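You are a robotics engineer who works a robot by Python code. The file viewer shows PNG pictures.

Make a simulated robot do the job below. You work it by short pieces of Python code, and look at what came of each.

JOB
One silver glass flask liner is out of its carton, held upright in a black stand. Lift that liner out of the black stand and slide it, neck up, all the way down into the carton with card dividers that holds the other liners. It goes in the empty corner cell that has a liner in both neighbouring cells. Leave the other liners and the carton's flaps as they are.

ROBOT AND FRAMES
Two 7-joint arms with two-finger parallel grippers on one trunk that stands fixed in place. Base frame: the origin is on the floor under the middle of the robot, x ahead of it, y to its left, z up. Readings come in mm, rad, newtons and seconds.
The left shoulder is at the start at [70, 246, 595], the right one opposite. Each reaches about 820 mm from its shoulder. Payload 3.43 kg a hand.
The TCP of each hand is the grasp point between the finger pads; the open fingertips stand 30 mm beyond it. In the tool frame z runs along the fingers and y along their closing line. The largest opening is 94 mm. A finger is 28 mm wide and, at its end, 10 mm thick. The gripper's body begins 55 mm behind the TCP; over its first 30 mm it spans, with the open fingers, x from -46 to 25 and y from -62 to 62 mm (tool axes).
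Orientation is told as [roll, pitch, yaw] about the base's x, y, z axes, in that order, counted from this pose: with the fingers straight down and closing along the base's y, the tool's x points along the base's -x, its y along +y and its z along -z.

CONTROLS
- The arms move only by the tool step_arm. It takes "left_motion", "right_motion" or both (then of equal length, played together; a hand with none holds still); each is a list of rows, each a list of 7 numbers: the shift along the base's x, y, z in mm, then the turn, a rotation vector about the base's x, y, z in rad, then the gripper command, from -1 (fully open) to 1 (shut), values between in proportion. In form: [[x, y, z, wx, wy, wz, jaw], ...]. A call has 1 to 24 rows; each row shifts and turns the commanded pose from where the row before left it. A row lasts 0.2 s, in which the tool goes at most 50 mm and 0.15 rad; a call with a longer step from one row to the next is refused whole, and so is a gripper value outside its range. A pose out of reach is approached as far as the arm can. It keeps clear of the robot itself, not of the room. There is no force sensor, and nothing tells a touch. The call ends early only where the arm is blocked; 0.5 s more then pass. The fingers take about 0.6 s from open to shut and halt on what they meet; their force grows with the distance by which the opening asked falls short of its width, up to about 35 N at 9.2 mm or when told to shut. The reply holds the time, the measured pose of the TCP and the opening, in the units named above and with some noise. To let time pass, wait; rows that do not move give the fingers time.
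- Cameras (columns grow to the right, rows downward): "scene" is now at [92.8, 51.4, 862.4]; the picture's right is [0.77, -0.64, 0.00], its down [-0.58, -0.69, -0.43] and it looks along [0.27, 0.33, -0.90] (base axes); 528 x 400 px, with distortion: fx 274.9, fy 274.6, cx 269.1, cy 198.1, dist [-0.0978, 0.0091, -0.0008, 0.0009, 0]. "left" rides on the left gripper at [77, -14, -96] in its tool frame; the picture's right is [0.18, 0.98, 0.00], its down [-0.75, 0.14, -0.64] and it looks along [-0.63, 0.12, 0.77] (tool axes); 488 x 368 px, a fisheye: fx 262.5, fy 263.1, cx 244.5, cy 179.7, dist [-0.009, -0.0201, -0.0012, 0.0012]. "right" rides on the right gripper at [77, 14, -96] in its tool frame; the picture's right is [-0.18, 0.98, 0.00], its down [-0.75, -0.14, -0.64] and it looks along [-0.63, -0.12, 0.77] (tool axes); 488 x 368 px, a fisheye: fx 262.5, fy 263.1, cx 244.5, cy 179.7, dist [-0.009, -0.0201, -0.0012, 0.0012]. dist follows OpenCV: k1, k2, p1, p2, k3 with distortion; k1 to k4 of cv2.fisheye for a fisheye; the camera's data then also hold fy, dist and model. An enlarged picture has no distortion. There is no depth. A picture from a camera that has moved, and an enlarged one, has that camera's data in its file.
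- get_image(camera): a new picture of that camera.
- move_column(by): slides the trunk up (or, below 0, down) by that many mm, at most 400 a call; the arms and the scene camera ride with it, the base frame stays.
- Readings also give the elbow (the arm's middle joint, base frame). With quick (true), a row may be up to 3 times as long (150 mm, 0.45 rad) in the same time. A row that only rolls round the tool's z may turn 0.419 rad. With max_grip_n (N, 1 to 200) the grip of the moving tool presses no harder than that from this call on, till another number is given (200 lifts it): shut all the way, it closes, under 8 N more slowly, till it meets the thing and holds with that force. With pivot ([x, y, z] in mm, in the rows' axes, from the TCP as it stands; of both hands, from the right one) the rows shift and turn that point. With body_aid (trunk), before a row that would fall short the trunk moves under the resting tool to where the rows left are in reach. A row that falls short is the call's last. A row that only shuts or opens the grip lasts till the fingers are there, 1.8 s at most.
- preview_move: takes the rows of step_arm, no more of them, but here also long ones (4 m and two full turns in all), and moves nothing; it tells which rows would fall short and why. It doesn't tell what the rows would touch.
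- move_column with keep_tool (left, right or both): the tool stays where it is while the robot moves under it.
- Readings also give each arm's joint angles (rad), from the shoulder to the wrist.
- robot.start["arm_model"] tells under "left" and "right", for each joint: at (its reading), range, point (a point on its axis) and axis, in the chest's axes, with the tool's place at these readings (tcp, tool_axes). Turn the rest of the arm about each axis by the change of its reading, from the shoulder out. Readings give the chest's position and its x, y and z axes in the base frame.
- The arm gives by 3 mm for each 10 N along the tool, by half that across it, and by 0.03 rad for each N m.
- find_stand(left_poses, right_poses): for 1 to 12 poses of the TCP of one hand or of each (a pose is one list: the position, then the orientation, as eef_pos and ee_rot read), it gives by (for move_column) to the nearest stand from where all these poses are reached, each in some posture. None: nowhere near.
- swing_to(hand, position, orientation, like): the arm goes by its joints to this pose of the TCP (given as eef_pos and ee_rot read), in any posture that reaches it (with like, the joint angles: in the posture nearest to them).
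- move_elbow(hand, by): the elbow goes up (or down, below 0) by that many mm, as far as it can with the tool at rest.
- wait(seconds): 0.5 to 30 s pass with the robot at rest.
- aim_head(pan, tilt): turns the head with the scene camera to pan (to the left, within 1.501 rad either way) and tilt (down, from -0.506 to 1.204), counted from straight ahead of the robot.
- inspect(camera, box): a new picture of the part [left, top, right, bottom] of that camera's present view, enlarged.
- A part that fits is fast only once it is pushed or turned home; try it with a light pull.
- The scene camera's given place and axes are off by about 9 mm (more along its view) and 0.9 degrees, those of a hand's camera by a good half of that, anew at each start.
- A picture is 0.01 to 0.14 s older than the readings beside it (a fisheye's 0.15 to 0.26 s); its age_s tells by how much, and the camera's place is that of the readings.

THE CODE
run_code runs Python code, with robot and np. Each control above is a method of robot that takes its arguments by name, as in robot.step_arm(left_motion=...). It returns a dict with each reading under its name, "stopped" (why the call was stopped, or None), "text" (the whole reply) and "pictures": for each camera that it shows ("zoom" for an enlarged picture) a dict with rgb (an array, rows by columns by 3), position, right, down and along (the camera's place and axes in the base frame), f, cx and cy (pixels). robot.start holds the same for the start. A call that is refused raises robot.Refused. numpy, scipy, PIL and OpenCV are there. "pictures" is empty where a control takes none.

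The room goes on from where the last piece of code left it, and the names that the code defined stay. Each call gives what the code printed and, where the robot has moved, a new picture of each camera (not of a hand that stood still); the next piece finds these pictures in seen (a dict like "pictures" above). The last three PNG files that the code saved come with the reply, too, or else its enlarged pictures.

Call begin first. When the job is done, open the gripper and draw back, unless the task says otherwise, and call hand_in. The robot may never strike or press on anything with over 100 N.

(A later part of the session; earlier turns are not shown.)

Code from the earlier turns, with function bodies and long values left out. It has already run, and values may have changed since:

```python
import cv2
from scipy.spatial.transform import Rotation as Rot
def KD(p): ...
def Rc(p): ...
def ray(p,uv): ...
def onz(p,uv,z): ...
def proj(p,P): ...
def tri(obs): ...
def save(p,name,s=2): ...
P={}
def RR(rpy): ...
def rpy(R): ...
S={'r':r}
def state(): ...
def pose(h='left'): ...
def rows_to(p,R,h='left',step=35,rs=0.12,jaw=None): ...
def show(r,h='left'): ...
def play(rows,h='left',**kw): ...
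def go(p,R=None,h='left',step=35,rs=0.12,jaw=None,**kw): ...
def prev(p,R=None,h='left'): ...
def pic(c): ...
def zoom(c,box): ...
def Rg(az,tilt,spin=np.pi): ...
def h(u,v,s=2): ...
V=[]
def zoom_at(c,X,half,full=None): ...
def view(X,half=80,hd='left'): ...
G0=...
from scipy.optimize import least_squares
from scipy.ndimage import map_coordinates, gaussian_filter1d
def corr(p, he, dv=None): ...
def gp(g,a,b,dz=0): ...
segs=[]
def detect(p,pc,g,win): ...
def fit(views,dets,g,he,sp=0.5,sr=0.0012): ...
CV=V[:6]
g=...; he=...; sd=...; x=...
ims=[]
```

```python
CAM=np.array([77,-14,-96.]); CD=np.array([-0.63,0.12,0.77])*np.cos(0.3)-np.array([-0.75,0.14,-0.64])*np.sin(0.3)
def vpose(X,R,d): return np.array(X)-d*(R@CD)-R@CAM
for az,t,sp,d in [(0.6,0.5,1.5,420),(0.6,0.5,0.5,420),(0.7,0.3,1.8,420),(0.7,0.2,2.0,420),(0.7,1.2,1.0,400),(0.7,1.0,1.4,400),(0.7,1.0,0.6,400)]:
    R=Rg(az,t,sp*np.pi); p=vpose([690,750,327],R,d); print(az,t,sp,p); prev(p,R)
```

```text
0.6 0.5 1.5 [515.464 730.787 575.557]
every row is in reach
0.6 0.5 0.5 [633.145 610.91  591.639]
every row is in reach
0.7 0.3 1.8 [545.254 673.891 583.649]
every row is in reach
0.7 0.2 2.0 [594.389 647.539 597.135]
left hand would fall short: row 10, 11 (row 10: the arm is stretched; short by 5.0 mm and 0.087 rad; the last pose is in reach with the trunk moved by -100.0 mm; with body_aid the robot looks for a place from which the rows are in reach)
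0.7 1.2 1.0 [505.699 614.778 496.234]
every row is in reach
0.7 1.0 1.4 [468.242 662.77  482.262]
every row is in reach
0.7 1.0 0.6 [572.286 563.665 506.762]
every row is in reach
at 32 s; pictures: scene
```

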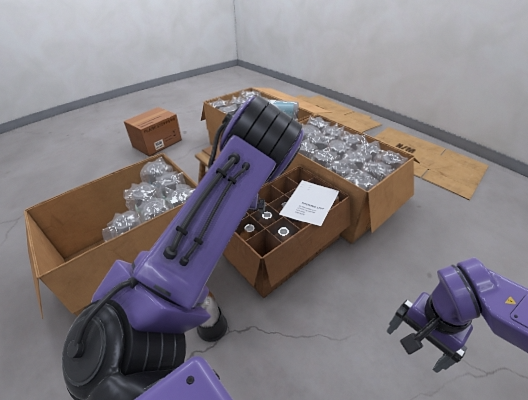

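```python
ims=[]
for az,t,sp,d in [(0.6,0.5,0.6,420),(0.7,1.2,1.0,450),(0.6,0.5,1.5,420),(0.7,0.3,1.8,420)]:
    R=Rg(az,t,sp*np.pi); p=vpose([690,750,327],R,d)
    txt=robot.preview_move(left_motion=rows_to(p,R,step=100,rs=0.3))['text']
    if 'every row' not in txt: print(txt); continue
    go(p,R); v=view([690,750,327],85); ims.append(v['z']['rgb']); CV.append(v)
save(np.hstack(ims),'a.png',1)
for win in (8,5,4):
    dets=[detect(v['z'],corr(v['z'],he),g,win) for v in CV]
    x,sd,f=fit(CV,dets,g,he); g=x[:6];he=x[6:12]
    print([len(d) for d in dets],g,he,np.median(np.abs(f)))
print(sd[:12]); print(x[12:].reshape(-1,6)*[1,1,1,1000,1000,1000])
```

```text
t 35.6 pos [644.6, 631.8, 605.5] rot [-0.476, 0.146, 2.446] open 94.0 q [1.286, 0.473, -1.072, 0.195, -2.058, 0.883, -1.606] elbow [301.7, 403.9, 869.4] chest [-0.9, -0.3, 951.8] stopped None
left hand would fall short: row 1, 2, 3, 4, 5 (row 1: joint 4 at its end (1 is at the shoulder); short by 35.0 mm and 0.262 rad; another posture of the arm reaches the last pose; with body_aid the robot looks for a place from which the rows are in reach)
t 41.5 pos [514.6, 731.8, 571.9] rot [0.501, -0.002, -0.969] open 94.0 q [1.386, 0.52, -0.913, 0.702, -1.705, 0.826, 0.492] elbow [302.4, 412.0, 882.8] chest [0.9, 0.6, 948.9] stopped None
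t 44.3 pos [545.1, 672.6, 584.2] rot [0.18, -0.244, 0.051] open 94.0 q [1.356, 0.382, -1.145, 0.651, -1.89, 1.08, 1.815] elbow [321.6, 383.0, 881.7] chest [0.8, 0.5, 948.9] stopped None
[56, 76, 64, 75, 60, 43, 74, 66, 71] [661.085 725.22  326.412  -0.003 114.436 114.831] [-2.964  4.383  9.714 -0.001 -0.006 -0.005] 0.0865006435417115
[57, 76, 65, 75, 60, 44, 76, 68, 72] [661.178 725.285 326.198  -0.003 114.477 114.87 ] [-2.984  4.346  9.824 -0.    -0.006 -0.005] 0.08075153255022727
[57, 76, 66, 76, 60, 44, 76, 68, 72] [661.127 725.232 326.368  -0.003 114.453 114.847] [-2.983  4.388  9.745 -0.001 -0.006 -0.005] 0.08468155074464587
[0.912 0.667 1.759 0.002 0.354 0.363 0.466 1.029 1.552 0.001 0.001 0.002]
[[-0.273  0.149  0.265 -0.777 -1.248  0.153]
 [-0.073  0.195 -0.431  1.047  0.019 -0.527]
 [ 0.173  0.226  0.1   -0.753  0.346  0.226]
 [ 0.247  0.39   0.223 -0.563  1.067 -0.295]
 [ 0.008 -0.475 -0.197  1.492 -0.38   1.499]
 [-0.113 -0.48   0.177  0.32   0.005 -0.022]
 [-0.316 -0.036 -0.071  0.102 -1.139  0.057]
 [ 0.246  0.143  0.45  -0.868  0.286 -0.43 ]
 [ 0.038 -0.222 -0.664  0.369  0.539 -0.296]]
at 45 s; pictures: scene, left, a.png
```

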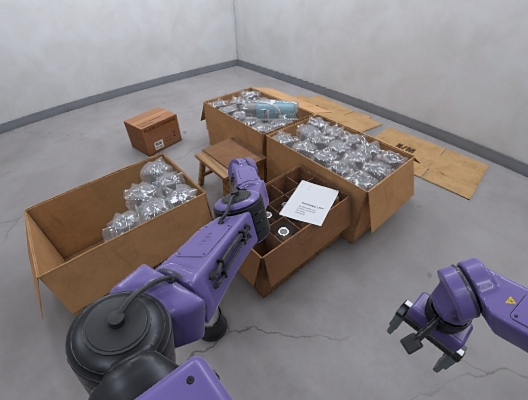

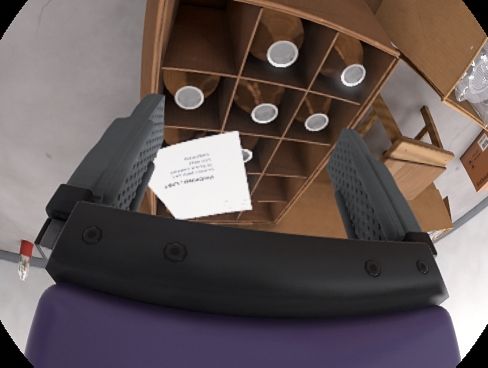

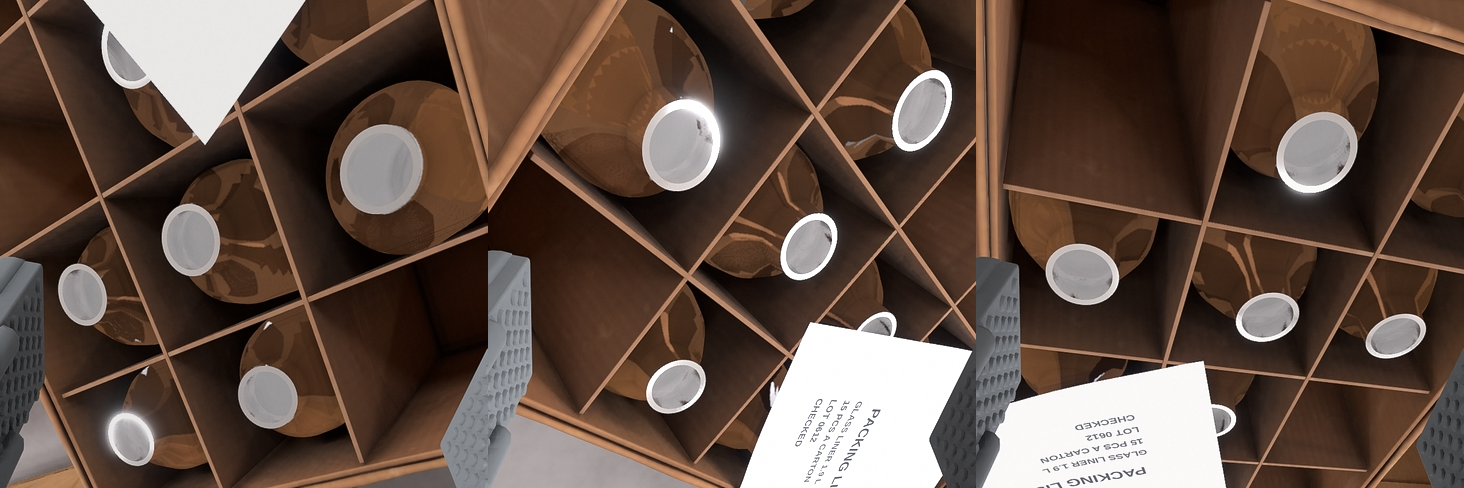

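```python
XF=x.copy()
def cc(i): return corr(CV[i]['z'],he,XF[12+6*i:18+6*i])
print('cell',gp(g,-.5,-.5))
# mouths
print('m10',tri([(cc(6),(382,169)),(cc(7),(676-488,386)),(cc(8),(1082-976,274)),(cc(1),(373,319)),(cc(2),(769-488,284)),(cc(4),(546/1.5,395/1.5))]))
print('m01',tri([(cc(6),(268,396)),(cc(7),(681-488,145)),(cc(8),(1317-976,152)),(cc(1),(167,298)),(cc(2),(581-488,353)),(cc(4),(242/1.5,344/1.5))]))
print('m11',tri([(cc(6),(191,240)),(cc(7),(809-488,246)),(cc(8),(1267-976,317)),(cc(1),(265,197)),(cc(2),(623-488,228)),(cc(4),(401/1.5,169/1.5))]))
print('liner',tri([(corr(V[7]['z'],he),(735-488,185)),(corr(V[8]['z'],he),(1218-976,207)),(corr(P['z2c'],he),(316,224))]))
print('stand',onz(corr(V[8]['z'],he),(1197-976,397),5))
print('cornerfloor',[onz(cc(5),((a-732)/1.5,b/1.5),4) for a,b in [(1090,447),(982,545),(1180,553),(1078,648)]])
v=V[-1]; p0,Rn=v['pose']
zz=zoom('left',[110,70,410,250]); im=cv2.resize(zz['rgb'],None,fx=2.5,fy=2.5)
for pc,col in((zz,(255,0,0)),(corr(zz,he),(0,255,0))):
    for sx in(-14,14):
        for sy in(-47,47):
            u=(proj(pc,p0+Rn@[sx,sy,30])[0]+.5)*2.5-.5; cv2.circle(im,(int(u[0]),int(u[1])),3,col,-1)
save(im,'a.png',1)
```

```text
cell [603.734 667.975 326.368]
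m10 (array([712.578, 659.248, 322.832]), [1.5, 0.8, 0.2, 1.2, 0.2, 0.6])
m01 (array([610.017, 776.293, 322.041]), [0.4, 0.9, 0.8, 1.1, 1.2, 0.1])
m11 (array([725.184, 788.078, 323.12 ]), [0.8, 0.8, 0.1, 0.3, 1.1, 0.3])
liner (array([260.929, 642.468, 327.689]), [0.2, 1.5, 1.5])
stand [268.373 637.435   5.   ]
cornerfloor [array([659.737, 721.891,   4.   ]), array([546.704, 718.984,   4.   ]), array([657.753, 612.479,   4.   ]), array([548.95 , 610.462,   4.   ])]
at 45 s; pictures: a.png
```

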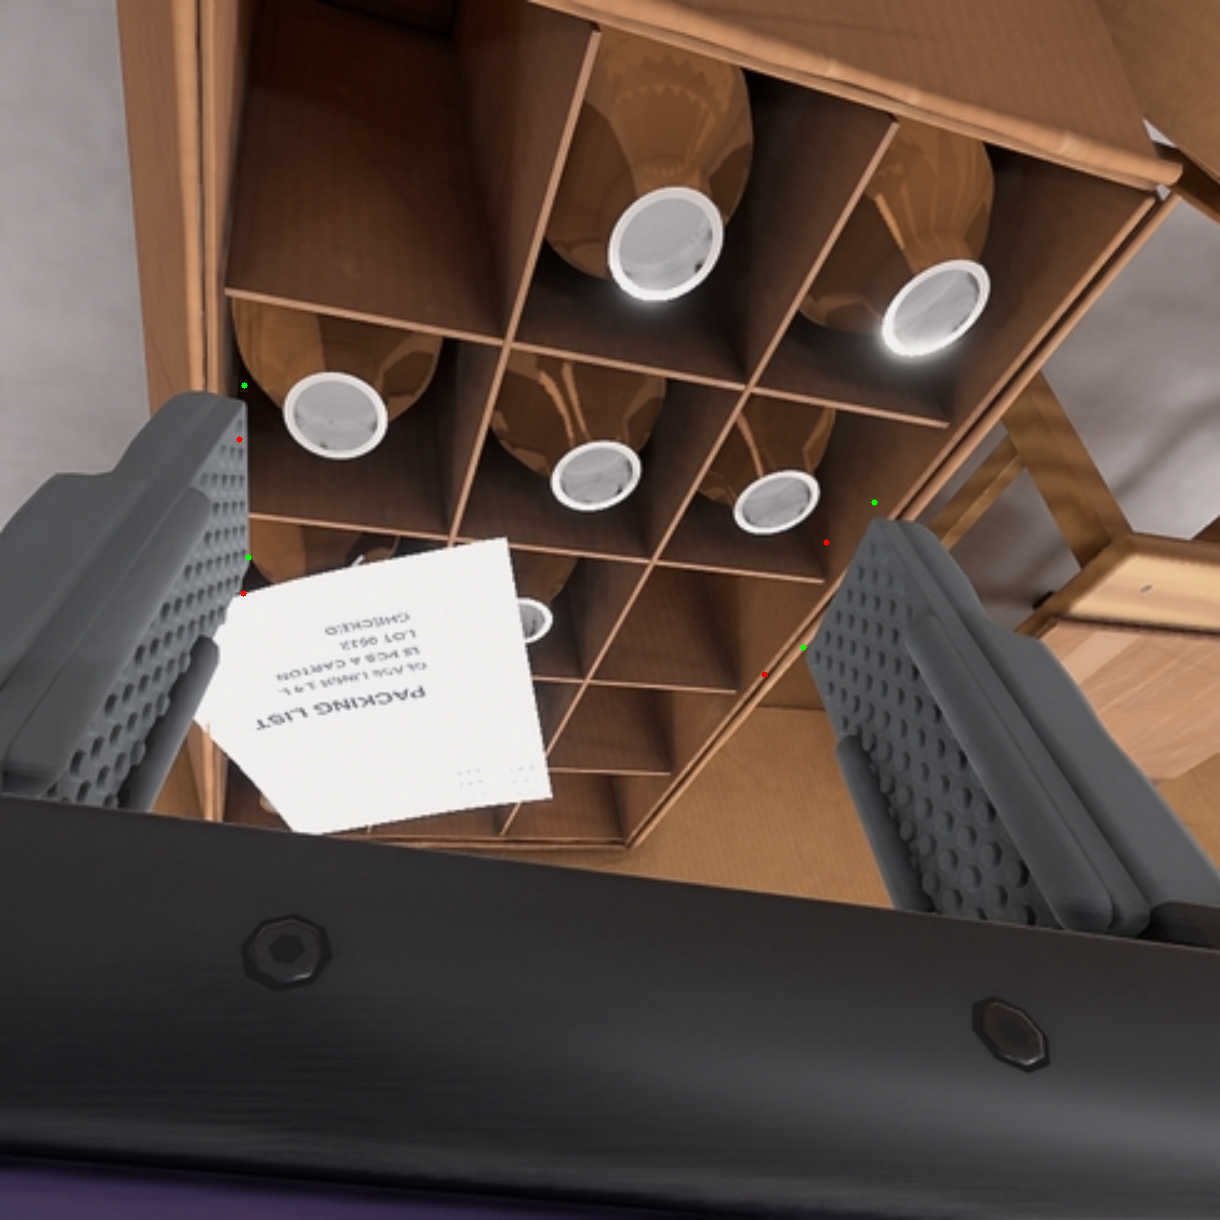

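```python
go([520,660,640],Rg(0.7,0.5,1.4*np.pi))
go([500,600,680],Rg(0.7,0.65,np.pi))
r=robot.move_column(by=-220,keep_tool='left');S['r']=r;show(r);show(r,'right')
prev([380,200,340],Rg(1.75,1.1,0),'right')
```

```text
t 47.4 pos [520.3, 658.8, 639.3] rot [0.474, 0.144, -1.149] open 94.0 q [1.71, 0.204, -0.955, 1.255, -1.684, 0.763, 0.136] elbow [348.9, 327.3, 975.2] chest [-0.4, 0.8, 950.6] stopped None
t 50.0 pos [501.1, 600.2, 683.0] rot [0.009, 0.651, -2.442] open 94.0 q [1.831, -0.08, -0.984, 1.698, -1.215, 0.761, -1.525] elbow [352.3, 248.8, 1010.9] chest [-0.4, 0.7, 950.6] stopped None
t 54.0 pos [501.2, 601.0, 680.3] rot [0.011, 0.651, -2.438] open 94.0 q [2.192, -0.211, -1.244, 1.717, -1.927, 1.009, -1.14] elbow [311.9, 214.2, 891.9] chest [-0.3, -0.1, 731.7] stopped None
t 54.0 pos [464.9, 29.6, 492.2] rot [0.0, -0.001, 0.0] open 94.0 q [1.901, 0.133, 1.072, 1.574, 1.55, 1.346, -2.241] elbow [351.1, -258.2, 811.6] chest [-0.3, -0.1, 731.7] stopped None
every row is in reach
at 54 s; pictures: scene, right, left
```

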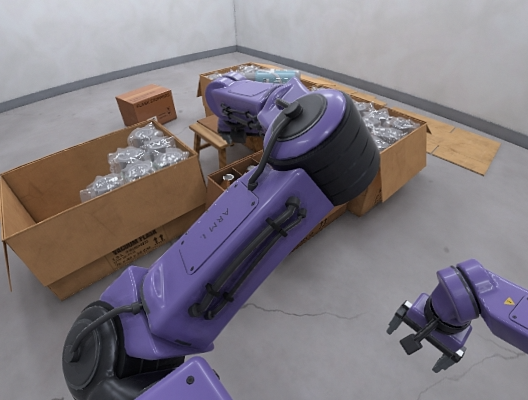

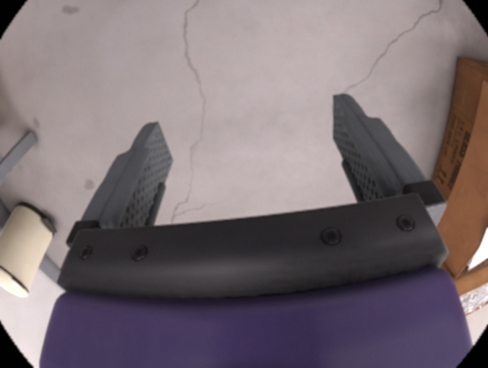

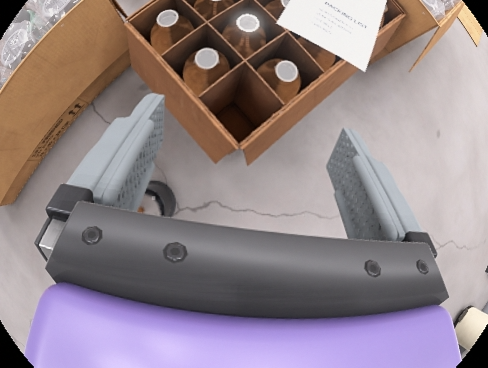

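```python
prev([420,260,380],Rg(1.85,1.1,0),'right')
go([420,260,380],Rg(1.85,1.1,0),'right')
vr=view([262,642,200],100,'right'); save(vr['z'],'a.png',2)
P['rn']=zoom_at('right',[262,642,290],42); save(P['rn'],'b.png',2)
```

```text
right hand would fall short: row 5, 6, 7 (row 5: joint 7 at its end (1 is at the shoulder); short by 14.0 mm and 0.105 rad; another posture of the arm reaches the last pose; with body_aid the robot looks for a place from which the rows are in reach)
t 57.2 pos [437.5, 182.2, 416.4] rot [0.325, -0.737, 1.02] open 94.0 q [1.564, 0.063, 1.052, 1.515, 1.627, 0.304, -3.011] elbow [359.4, -241.2, 715.0] chest [0.6, -0.8, 730.7] stopped None
at 58 s; pictures: scene, right, a.png, b.png
```

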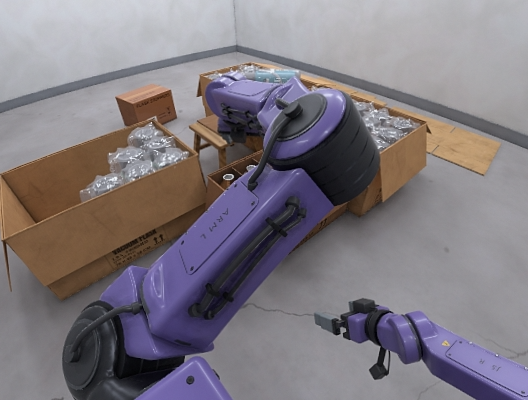

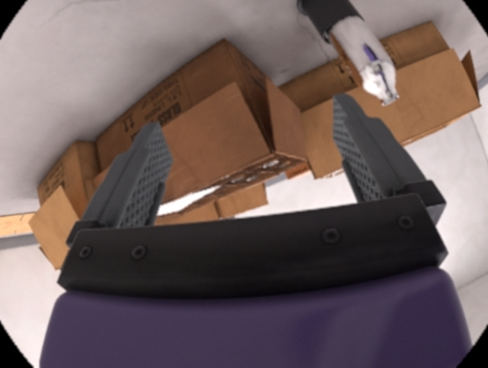

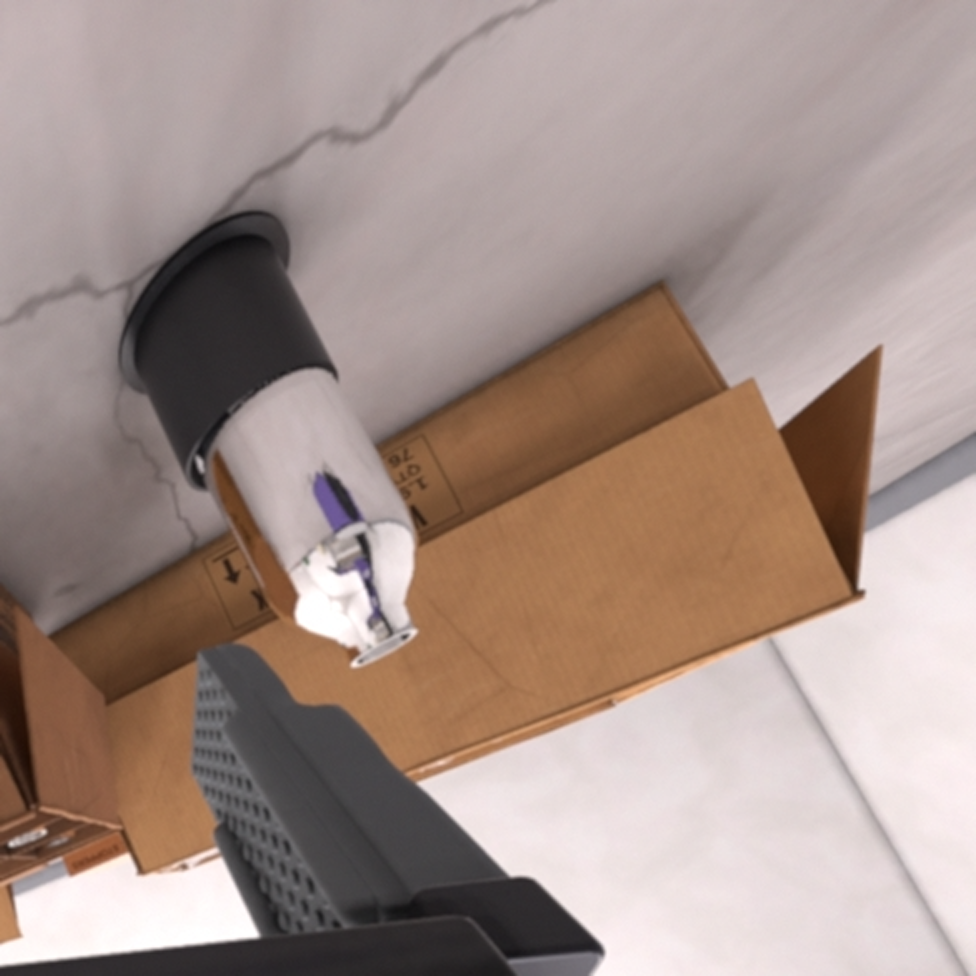

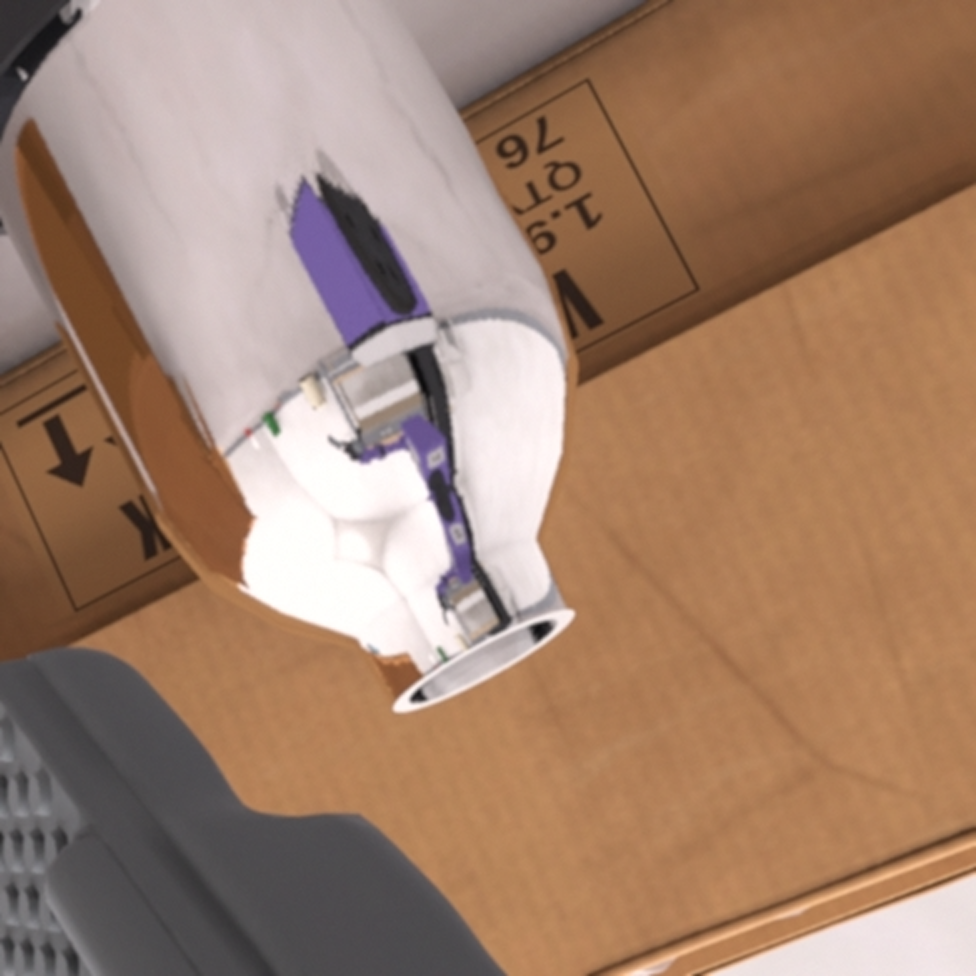

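```python
def rect(p,C,rr=(-80,80),zz=(200,350),s=5,grid=10):
    C=np.array(C[:2],float); d=C-np.array(p['position'][:2]); d/=np.linalg.norm(d); e=np.array([d[1],-d[0]])
    A,Z=np.meshgrid(np.arange(rr[0],rr[1],1/s),np.arange(zz[1],zz[0],-1/s))
    X=np.c_[C[0]+A.ravel()*e[0],C[1]+A.ravel()*e[1],Z.ravel()]
    u=proj(p,X).astype(np.float32)
    im=cv2.remap(p['rgb'],u[:,0].reshape(A.shape),u[:,1].reshape(A.shape),cv2.INTER_CUBIC)
    ov=im.copy()
    for a in range(int(np.ceil(rr[0]/grid))*grid,int(rr[1]),grid):
        x_=int((a-rr[0])*s); cv2.line(ov,(x_,0),(x_,im.shape[0]),(0,255,0) if a else (255,0,0),1)
    for z in range(int(np.ceil(zz[0]/grid))*grid,int(zz[1]),grid):
        y_=int((zz[1]-z)*s); cv2.line(ov,(0,y_),(im.shape[1],y_),(0,255,0),1); cv2.putText(im,str(z),(2,y_-2),0,0.4,(0,0,255),1);cv2.putText(ov,str(z),(2,y_-2),0,0.4,(0,0,255),1)
    print('right dir',e)
    return cv2.addWeighted(im,0.65,ov,0.35,0)
save(rect(P['rn'],[261,642.5],s=6),'a.png',1)
save(rect(vr['z'],[261,642.5],(-110,110),(-40,360),s=2.5,grid=20),'b.png',1)
```

```text
right dir [0.976 0.216]
right dir [0.976 0.216]
at 58 s; pictures: a.png, b.png
```

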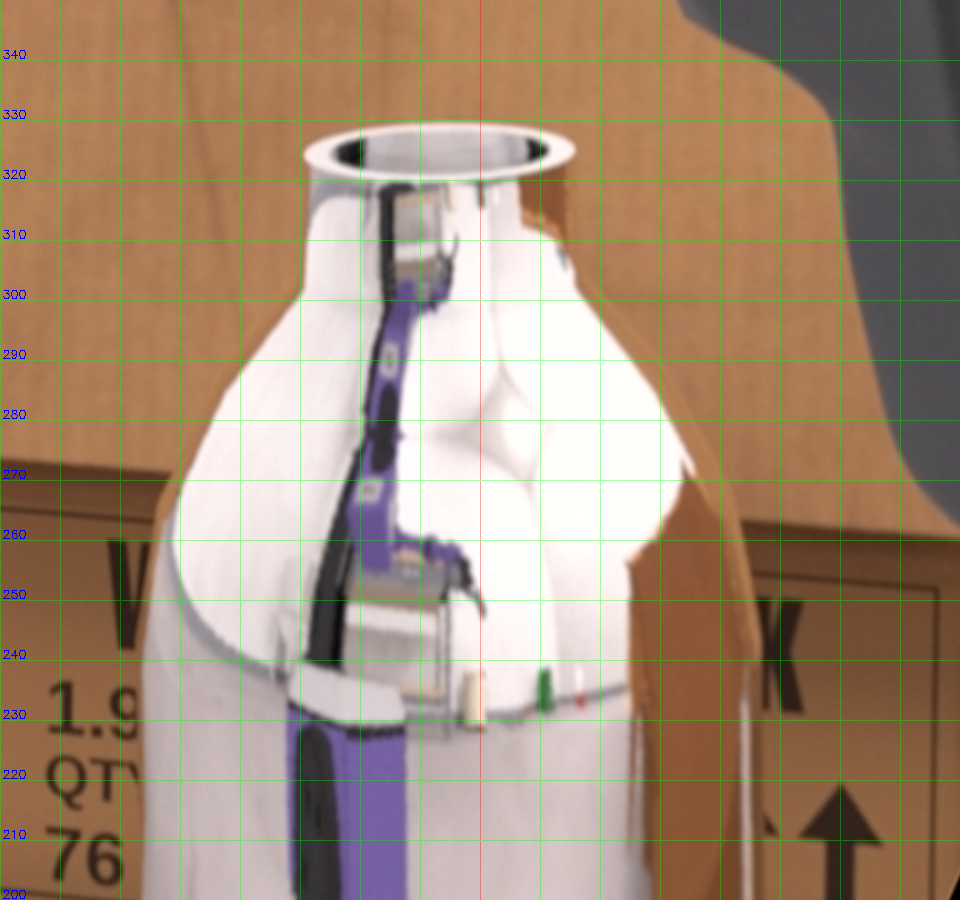

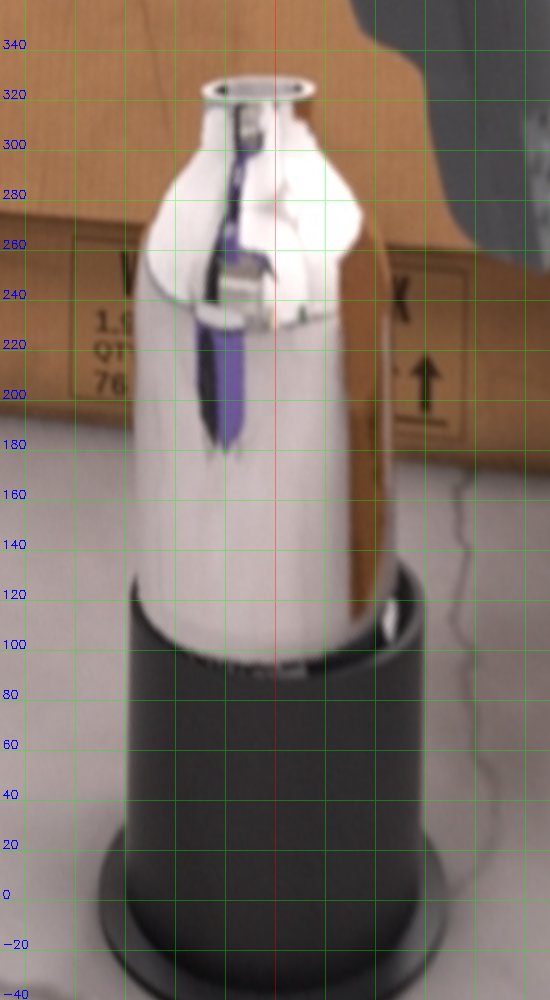

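```python
TH=0.55
def tcp_for(mouth,R,depth=21.0):
    # neck axis through tool (0,0,18); lowest finger corner depth below the mouth
    low=min((R@[sx,0,30])[2] for sx in(-14,14))
    p=np.array(mouth,float)-R@[0,0,18]; p[2]=mouth[2]-depth-low; return p
Rc_=Rg(0.67,TH); Rs=Rg(0.95,TH)
pc_=tcp_for([603.7,668,322.5],Rc_); ps=tcp_for([268,637.5,327.5],Rs)
print(pc_,ps)
print(robot.find_stand(left_poses=[[*map(float,pc_),*map(float,rpy(Rc_))],[*map(float,ps),*map(float,rpy(Rs))]])['text'])
prev(ps+[0,0,250],Rs)
```

```text
[596.326 662.158 334.393] [262.527 629.847 339.393]
by: -200.0
every row is in reach
at 58 s; pictures: scene
```

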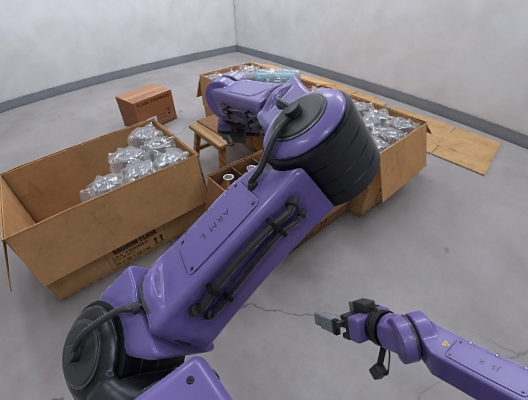

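```python
prev(pc_+[0,0,200],Rc_)
go(pc_+[0,0,200],Rc_)
v=view([615,680,327],100); CV.append(v); save(v['z'],'a.png',2)
```

```text
every row is in reach
t 59.4 pos [595.2, 662.4, 533.1] rot [-0.01, 0.549, -2.476] open 94.0 q [1.763, 0.162, -1.166, 1.04, -1.922, 0.956, -0.845] elbow [347.8, 320.5, 773.7] chest [0.4, -1.0, 730.7] stopped None
at 60 s; pictures: scene, left, a.png
```

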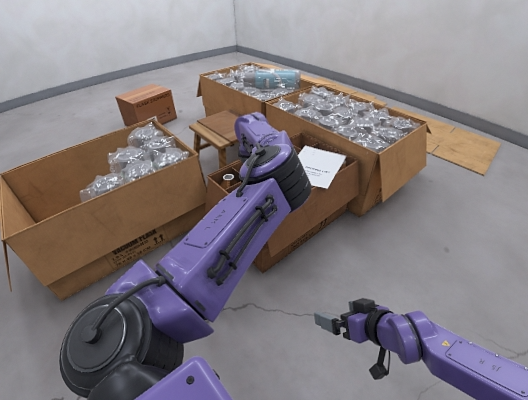

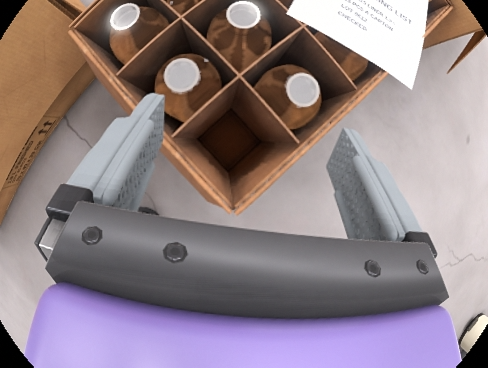

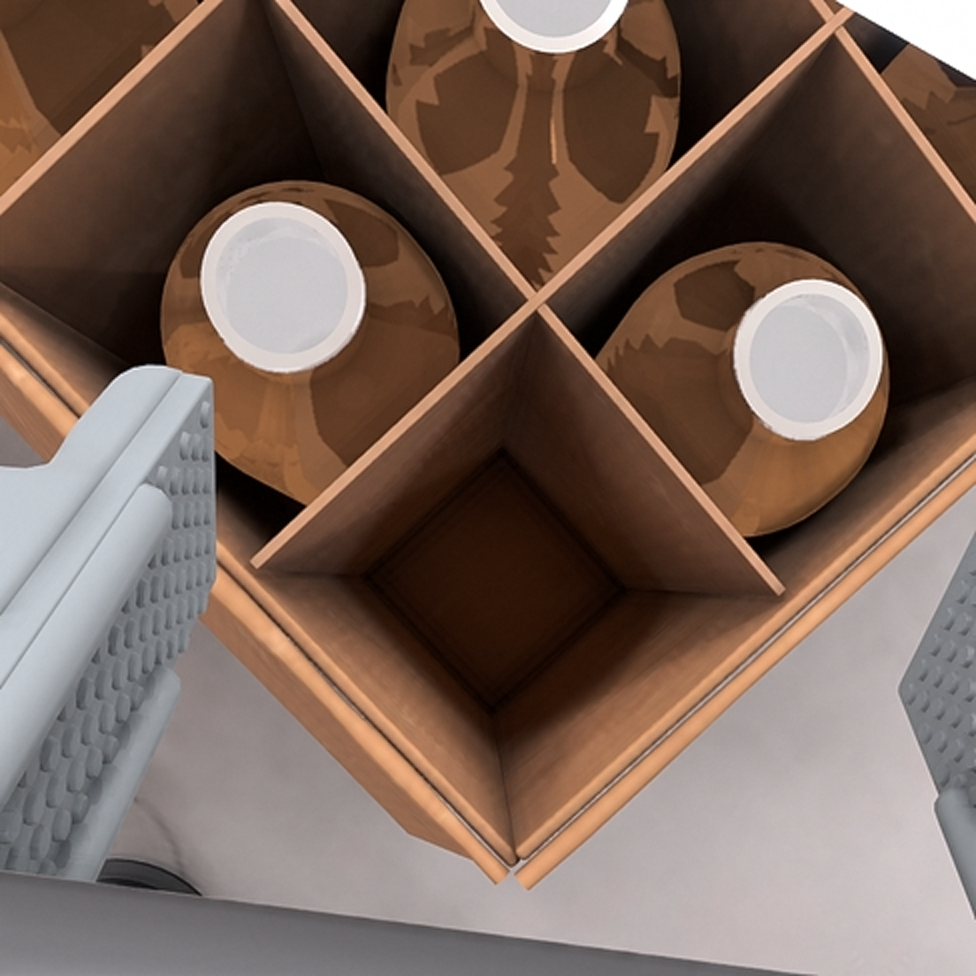

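```python
v1=v
show(S['r'])
r=robot.move_column(by=-110);S['r']=r;show(r);show(r,'right')
v=view([615,680,327],120); CV.append(v); save(v['z'],'a.png',2); show(S['r'])
for win in (6,4):
    dets=[detect(v['z'],corr(v['z'],he),g,win) for v in CV]
    x,sd,f=fit(CV,dets,g,he); g=x[:6];he=x[6:12]
    print([len(d) for d in dets],g,he,np.median(np.abs(f)))
XF=x.copy();print(x[12:].reshape(-1,6)*[1,1,1,1000,1000,1000])
print('rim corner',tri([(cc(9),h(515,860)),(cc(4),h(369,684,1.5)),(cc(3),(1285-976,466))]))
print('ends',onz(cc(9),h(254,566),g[2]),onz(cc(9),h(781,592),g[2]))
print('floor',[onz(cc(9),h(*a),4) for a in[(503,450),(367,576),(624,590),(492,711)]])
```

```text
t 59.9 pos [595.3, 662.6, 532.9] rot [-0.012, 0.549, -2.475] open 94.0 q [1.763, 0.161, -1.166, 1.044, -1.918, 0.953, -0.846] elbow [347.8, 320.5, 773.7] chest [0.5, -0.8, 730.6] stopped None
t 61.9 pos [595.0, 661.5, 424.8] rot [-0.01, 0.549, -2.475] open 94.0 q [1.765, 0.164, -1.161, 1.038, -1.923, 0.949, -0.843] elbow [349.2, 319.7, 665.1] chest [0.1, 0.4, 622.6] stopped None
t 61.9 pos [437.3, 181.4, 306.1] rot [0.325, -0.737, 1.02] open 94.0 q [1.555, 0.065, 1.061, 1.513, 1.613, 0.312, -3.009] elbow [358.8, -240.0, 600.9] chest [0.1, 0.4, 622.6] stopped None
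t 62.5 pos [594.8, 661.6, 424.6] rot [-0.012, 0.549, -2.475] open 94.0 q [1.765, 0.164, -1.161, 1.038, -1.923, 0.949, -0.843] elbow [349.9, 319.9, 665.2] chest [-0.0, 0.3, 622.6] stopped None
[57, 76, 65, 75, 60, 44, 75, 66, 72, 35, 24] [660.669 724.9   326.779  -0.003 114.669 115.071] [-2.935  4.84   8.337 -0.001 -0.006 -0.005] 0.08829439380050479
[57, 76, 66, 75, 60, 44, 76, 68, 72, 37, 23] [660.686 724.901 326.789  -0.003 114.637 115.035] [-2.966  4.782  8.391 -0.001 -0.006 -0.005] 0.09084607886197915
[[-0.248  0.167  0.226 -0.857 -1.013  0.385]
 [-0.029  0.266 -0.347  0.802  0.122 -0.29 ]
 [ 0.041  0.33   0.103 -1.004  0.028  0.314]
 [ 0.415  0.759  0.358 -1.106  1.62  -0.126]
 [ 0.035 -0.314 -0.072  0.867 -0.382  1.483]
 [-0.106 -0.322  0.432  0.061  0.002  0.061]
 [-0.185  0.101  0.046 -0.075 -0.929  0.468]
 [ 0.125  0.191  0.594 -1.075  0.127 -0.429]
 [-0.003 -0.327 -0.641  0.463  0.361 -0.194]
 [-0.247 -0.223 -0.57   0.988 -0.298 -0.892]
 [ 0.216 -0.38  -0.18   0.563  0.474 -0.543]]
rim corner (array([542.419, 607.58 , 333.948]), [2.3, 1.8, 4.0])
ends [548.226 724.776 326.789] [660.082 612.648 326.789]
floor [array([658.525, 721.588,   4.   ]), array([548.95 , 721.981,   4.   ]), array([657.342, 612.124,   4.   ]), array([548.404, 612.296,   4.   ])]
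at 62 s; pictures: scene, right, left, a.png
```

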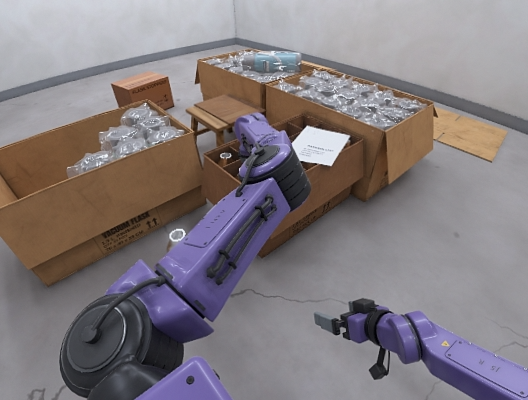

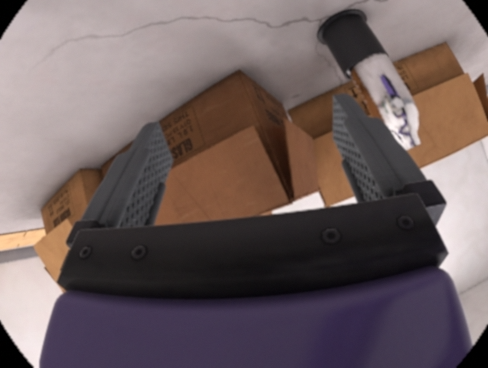

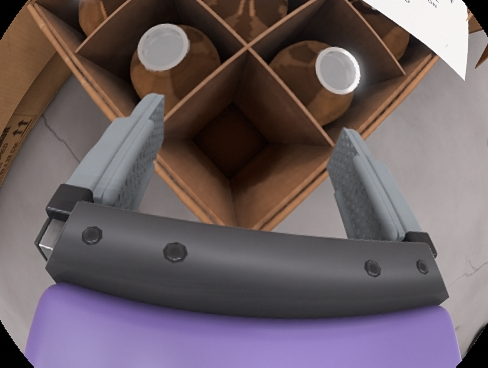

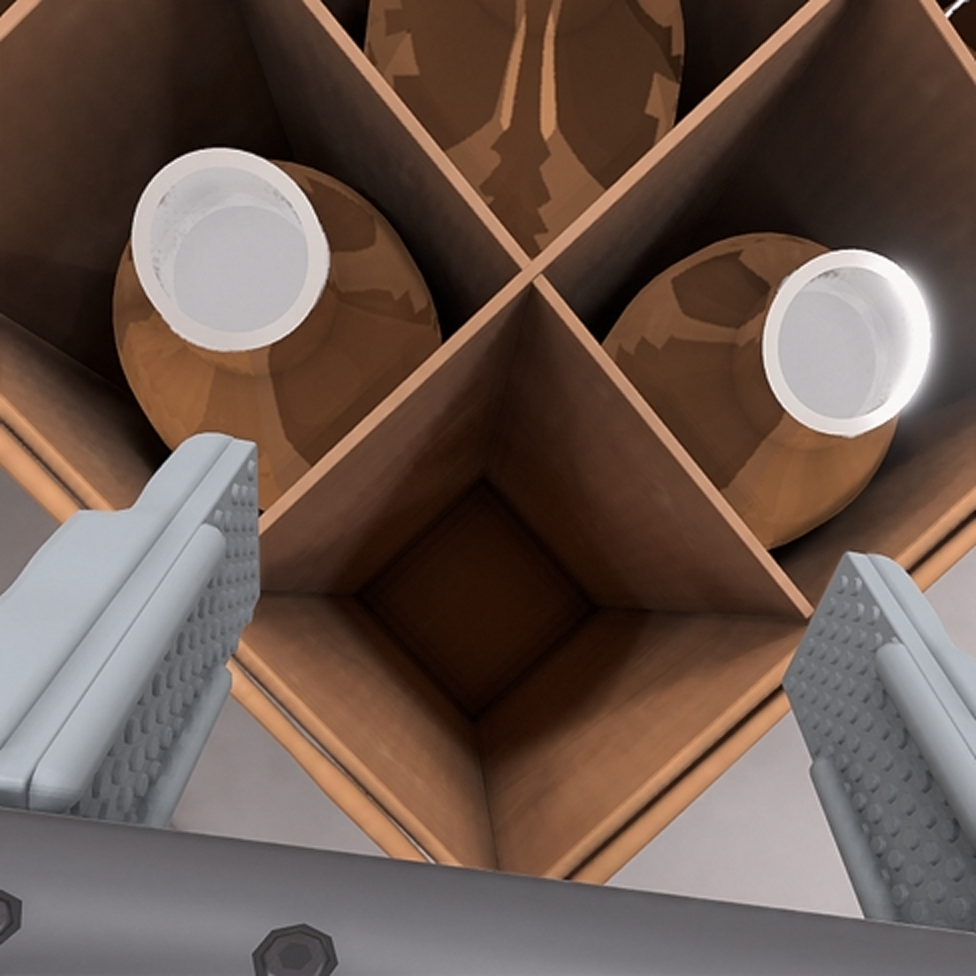

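```python
go(pose()[0]+[0,0,60],Rc_)
prev([262.5,630,480],Rs)
go([262.5,630,480],Rs)
vA=view([264,640,280],70); save(vA['z'],'a.png',2); show(S['r'])
```

```text
t 63.4 pos [594.8, 663.6, 484.0] rot [0.001, 0.553, -2.469] open 94.0 q [1.854, 0.148, -1.232, 1.042, -2.014, 1.065, -0.838] elbow [344.1, 317.5, 690.3] chest [0.1, 0.4, 622.5] stopped None
every row is in reach
t 65.8 pos [262.8, 628.4, 481.0] rot [0.008, 0.548, -2.195] open 94.0 q [2.323, -0.009, -1.326, 2.227, -1.698, 0.93, -1.684] elbow [290.0, 270.6, 812.8] chest [-0.0, 0.3, 622.5] stopped None
t 66.3 pos [263.0, 628.6, 481.0] rot [0.007, 0.547, -2.195] open 94.0 q [2.32, -0.009, -1.326, 2.225, -1.7, 0.929, -1.681] elbow [284.6, 275.0, 814.2] chest [-0.0, 0.3, 622.6] stopped None
at 66 s; pictures: scene, left, a.png
```

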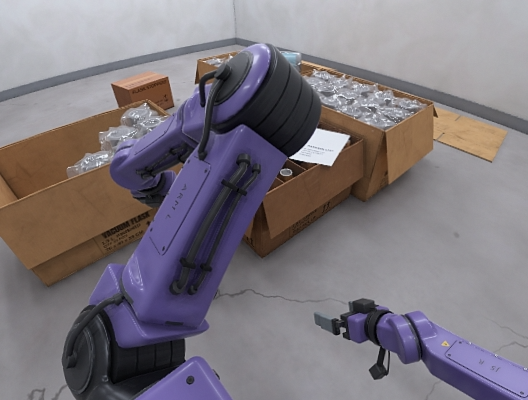

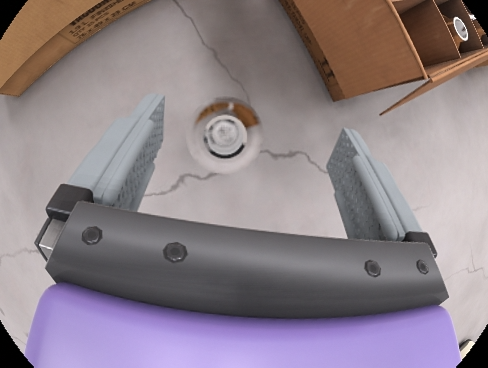

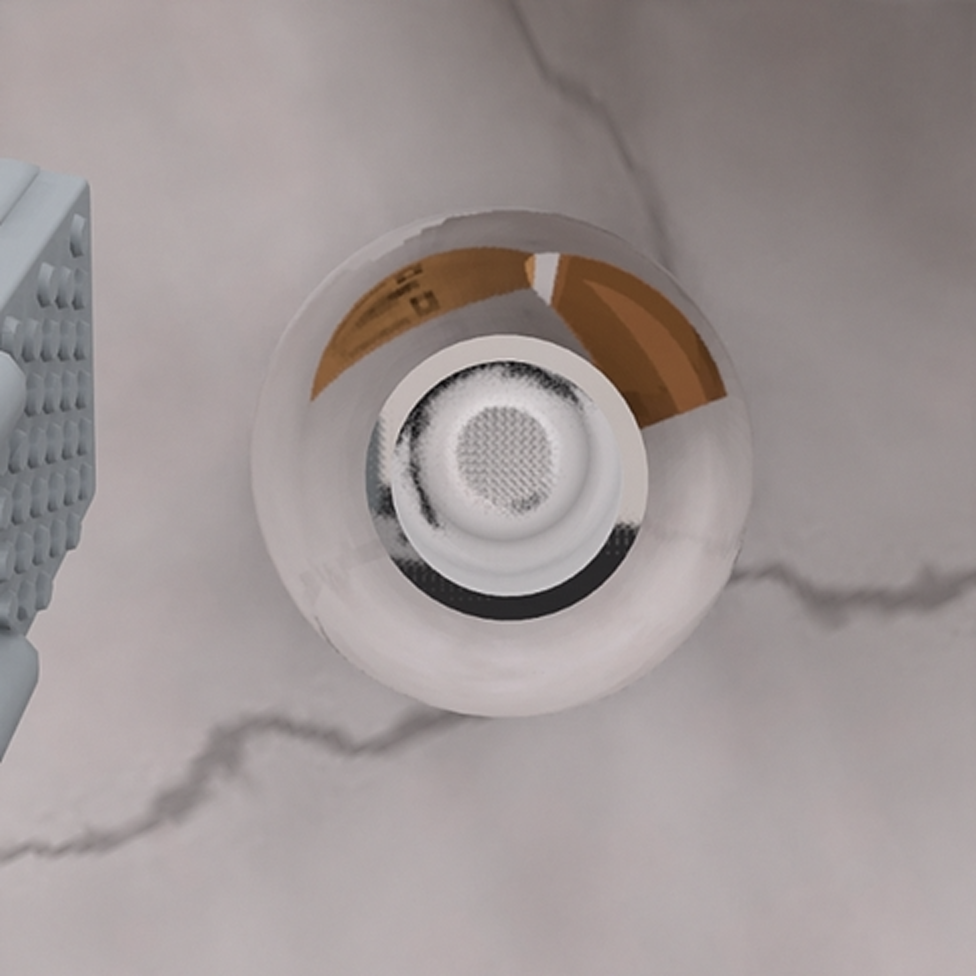

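```python
def circ_on(p,uvs,z):
    Q=np.array([onz(p,u,z)[:2] for u in uvs]); A=np.c_[2*Q,np.ones(len(Q))]; s=np.linalg.lstsq(A,(Q**2).sum(1),rcond=None)[0]
    return s[:2],np.sqrt(s[2]+s[0]**2+s[1]**2)
pA=corr(vA['z'],he);print(pA['position'])
print('mouth',circ_on(pA,[h(365,477),h(648,478),h(506,335),h(506,620)],327.5))
print('body',circ_on(pA,[h(251,462),h(753,462),h(502,208),h(502,716)],248))
print('inner',onz(pA,h(505,457),25))
print('mouth tri',tri([(pA,h(506.5,477.5)),(corr(V[7]['z'],he),(735-488,185)),(corr(V[8]['z'],he),(1218-976,207)),(corr(P['z2c'],he),(316,224))]))
def top(p,C,z,R=90,s=4,circles=()):
    A,B=np.meshgrid(np.arange(-R,R,1/s),np.arange(R,-R,-1/s))
    u=proj(p,np.c_[C[0]+A.ravel(),C[1]+B.ravel(),np.full(A.size,z)]).astype(np.float32)
    im=cv2.remap(p['rgb'],u[:,0].reshape(A.shape),u[:,1].reshape(A.shape),cv2.INTER_CUBIC)
    for r_ in circles:
        for a in np.arange(0,2*np.pi,0.1): cv2.circle(im,(int(round((R+r_*np.cos(a))*s)),int(round((R-r_*np.sin(a))*s))),1,(0,255,0),-1)
    return im
save(np.hstack([top(corr(p,he),[268,637.5],5,s=2.5,circles=(69,)) for p in (V[6]['z'],V[8]['z'],P['z2c'])]),'a.png',1)
save(np.hstack([top(corr(p,he),[268,637.5],120,s=2.5,circles=(58,)) for p in (V[6]['z'],V[8]['z'],P['z2c'])]),'b.png',1)
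```

```text
[254.415 645.78  594.815]
mouth (array([259.856, 643.543]), np.float64(22.24212147519373))
body (array([262.148, 645.094]), np.float64(51.20165940849566))
inner [268.628 648.016  25.   ]
mouth tri (array([260.506, 643.163, 327.27 ]), [1.0, 0.6, 1.8, 1.7])
at 66 s; pictures: a.png, b.png
```

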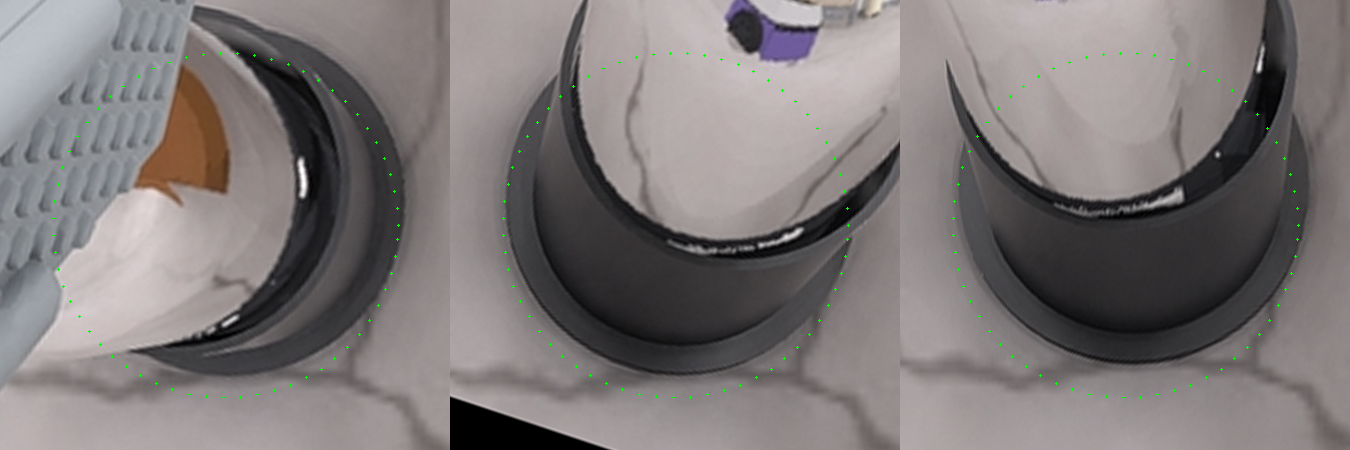

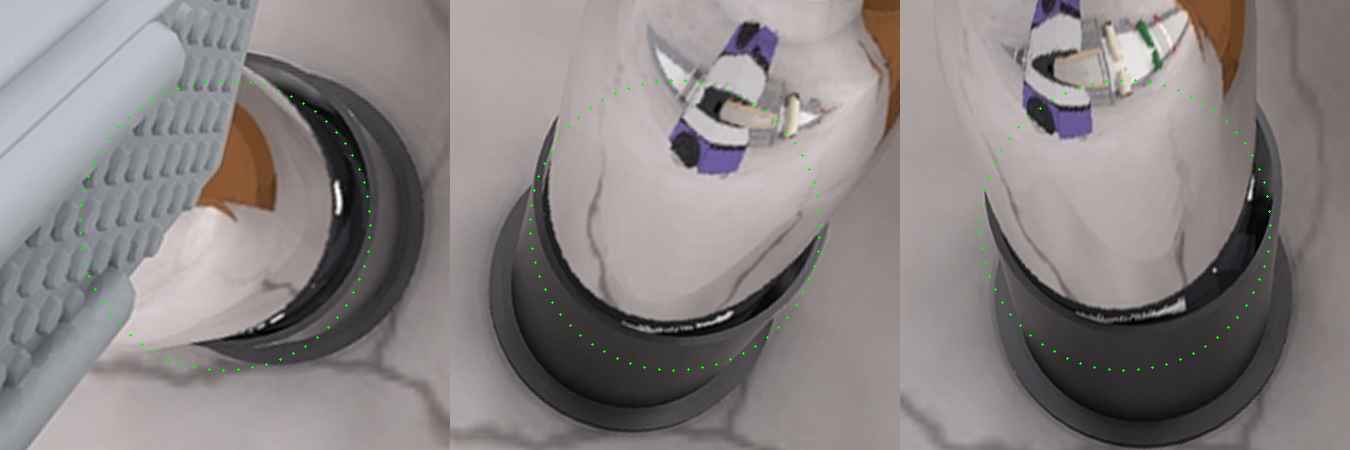

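```python
def align(a,b):
    a=np.array(a,float)/np.linalg.norm(a);b=np.array(b,float)/np.linalg.norm(b);c=np.cross(a,b);n=np.linalg.norm(c)
    return Rot.from_rotvec(c/n*np.arctan2(n,a@b)).as_matrix() if n>1e-9 else np.eye(3)
def err(p,R,hd='left'):
    p0,Rn=pose(hd); return np.array(p)-p0,Rot.from_matrix(R@Rn.T).as_rotvec()
def fine(p,R,n=3,tp=0.7,tr=0.003,**kw):
    for i in range(n):
        S['r']=robot.wait(seconds=0.5); e,w=err(p,R)
        if np.linalg.norm(e)<tp and np.linalg.norm(w)<tr: break
        go(p,R,**kw)
    S['r']=robot.wait(seconds=0.5); print('err',*err(p,R))
mouth=np.array([260.1,643.4,327.3]); ax=np.array([-0.029,-0.016,1]);ax/=np.linalg.norm(ax)
Rl=align([0,0,1],ax); Rgr=Rl@Rs
off=tcp_for([0,0,0],Rs); pgr=mouth+Rl@off
print(off,pgr,rpy(Rgr))
go(pgr+ax*45,Rgr,step=20)
fine(pgr+ax*45,Rgr)
vB=view(mouth-[0,0,20],90); save(vB['z'],'a.png',2)
```

```text
[-5.473 -7.653 11.893] [254.287 635.559 338.906] [ 0.017  0.58  -2.182]
t 67.7 pos [252.4, 632.9, 382.8] rot [0.013, 0.58, -2.185] open 94.0 q [2.152, 0.197, -1.138, 2.206, -1.239, 0.934, -2.053] elbow [307.7, 324.9, 763.6] chest [-0.0, 0.4, 622.6] stopped None
t 68.7 pos [252.5, 635.1, 384.1] rot [0.013, 0.58, -2.184] open 94.0 q [2.154, 0.197, -1.14, 2.201, -1.244, 0.93, -2.042] elbow [307.7, 324.9, 763.6] chest [-0.0, 0.3, 622.6] stopped None
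t 69.6 pos [252.4, 635.2, 383.8] rot [0.022, 0.579, -2.175] open 94.0 q [2.155, 0.201, -1.14, 2.199, -1.248, 0.93, -2.032] elbow [308.3, 330.7, 766.0] chest [-0.0, 0.3, 622.6] stopped None
t 70.6 pos [253.0, 634.8, 384.6] rot [0.023, 0.578, -2.18] open 94.0 q [2.159, 0.201, -1.141, 2.199, -1.255, 0.934, -2.037] elbow [309.4, 329.3, 764.4] chest [-0.0, 0.3, 622.6] stopped None
err [-1.218 -0.56  -0.119] [0.004 0.003 0.001]
at 72 s; pictures: scene, left, a.png
```

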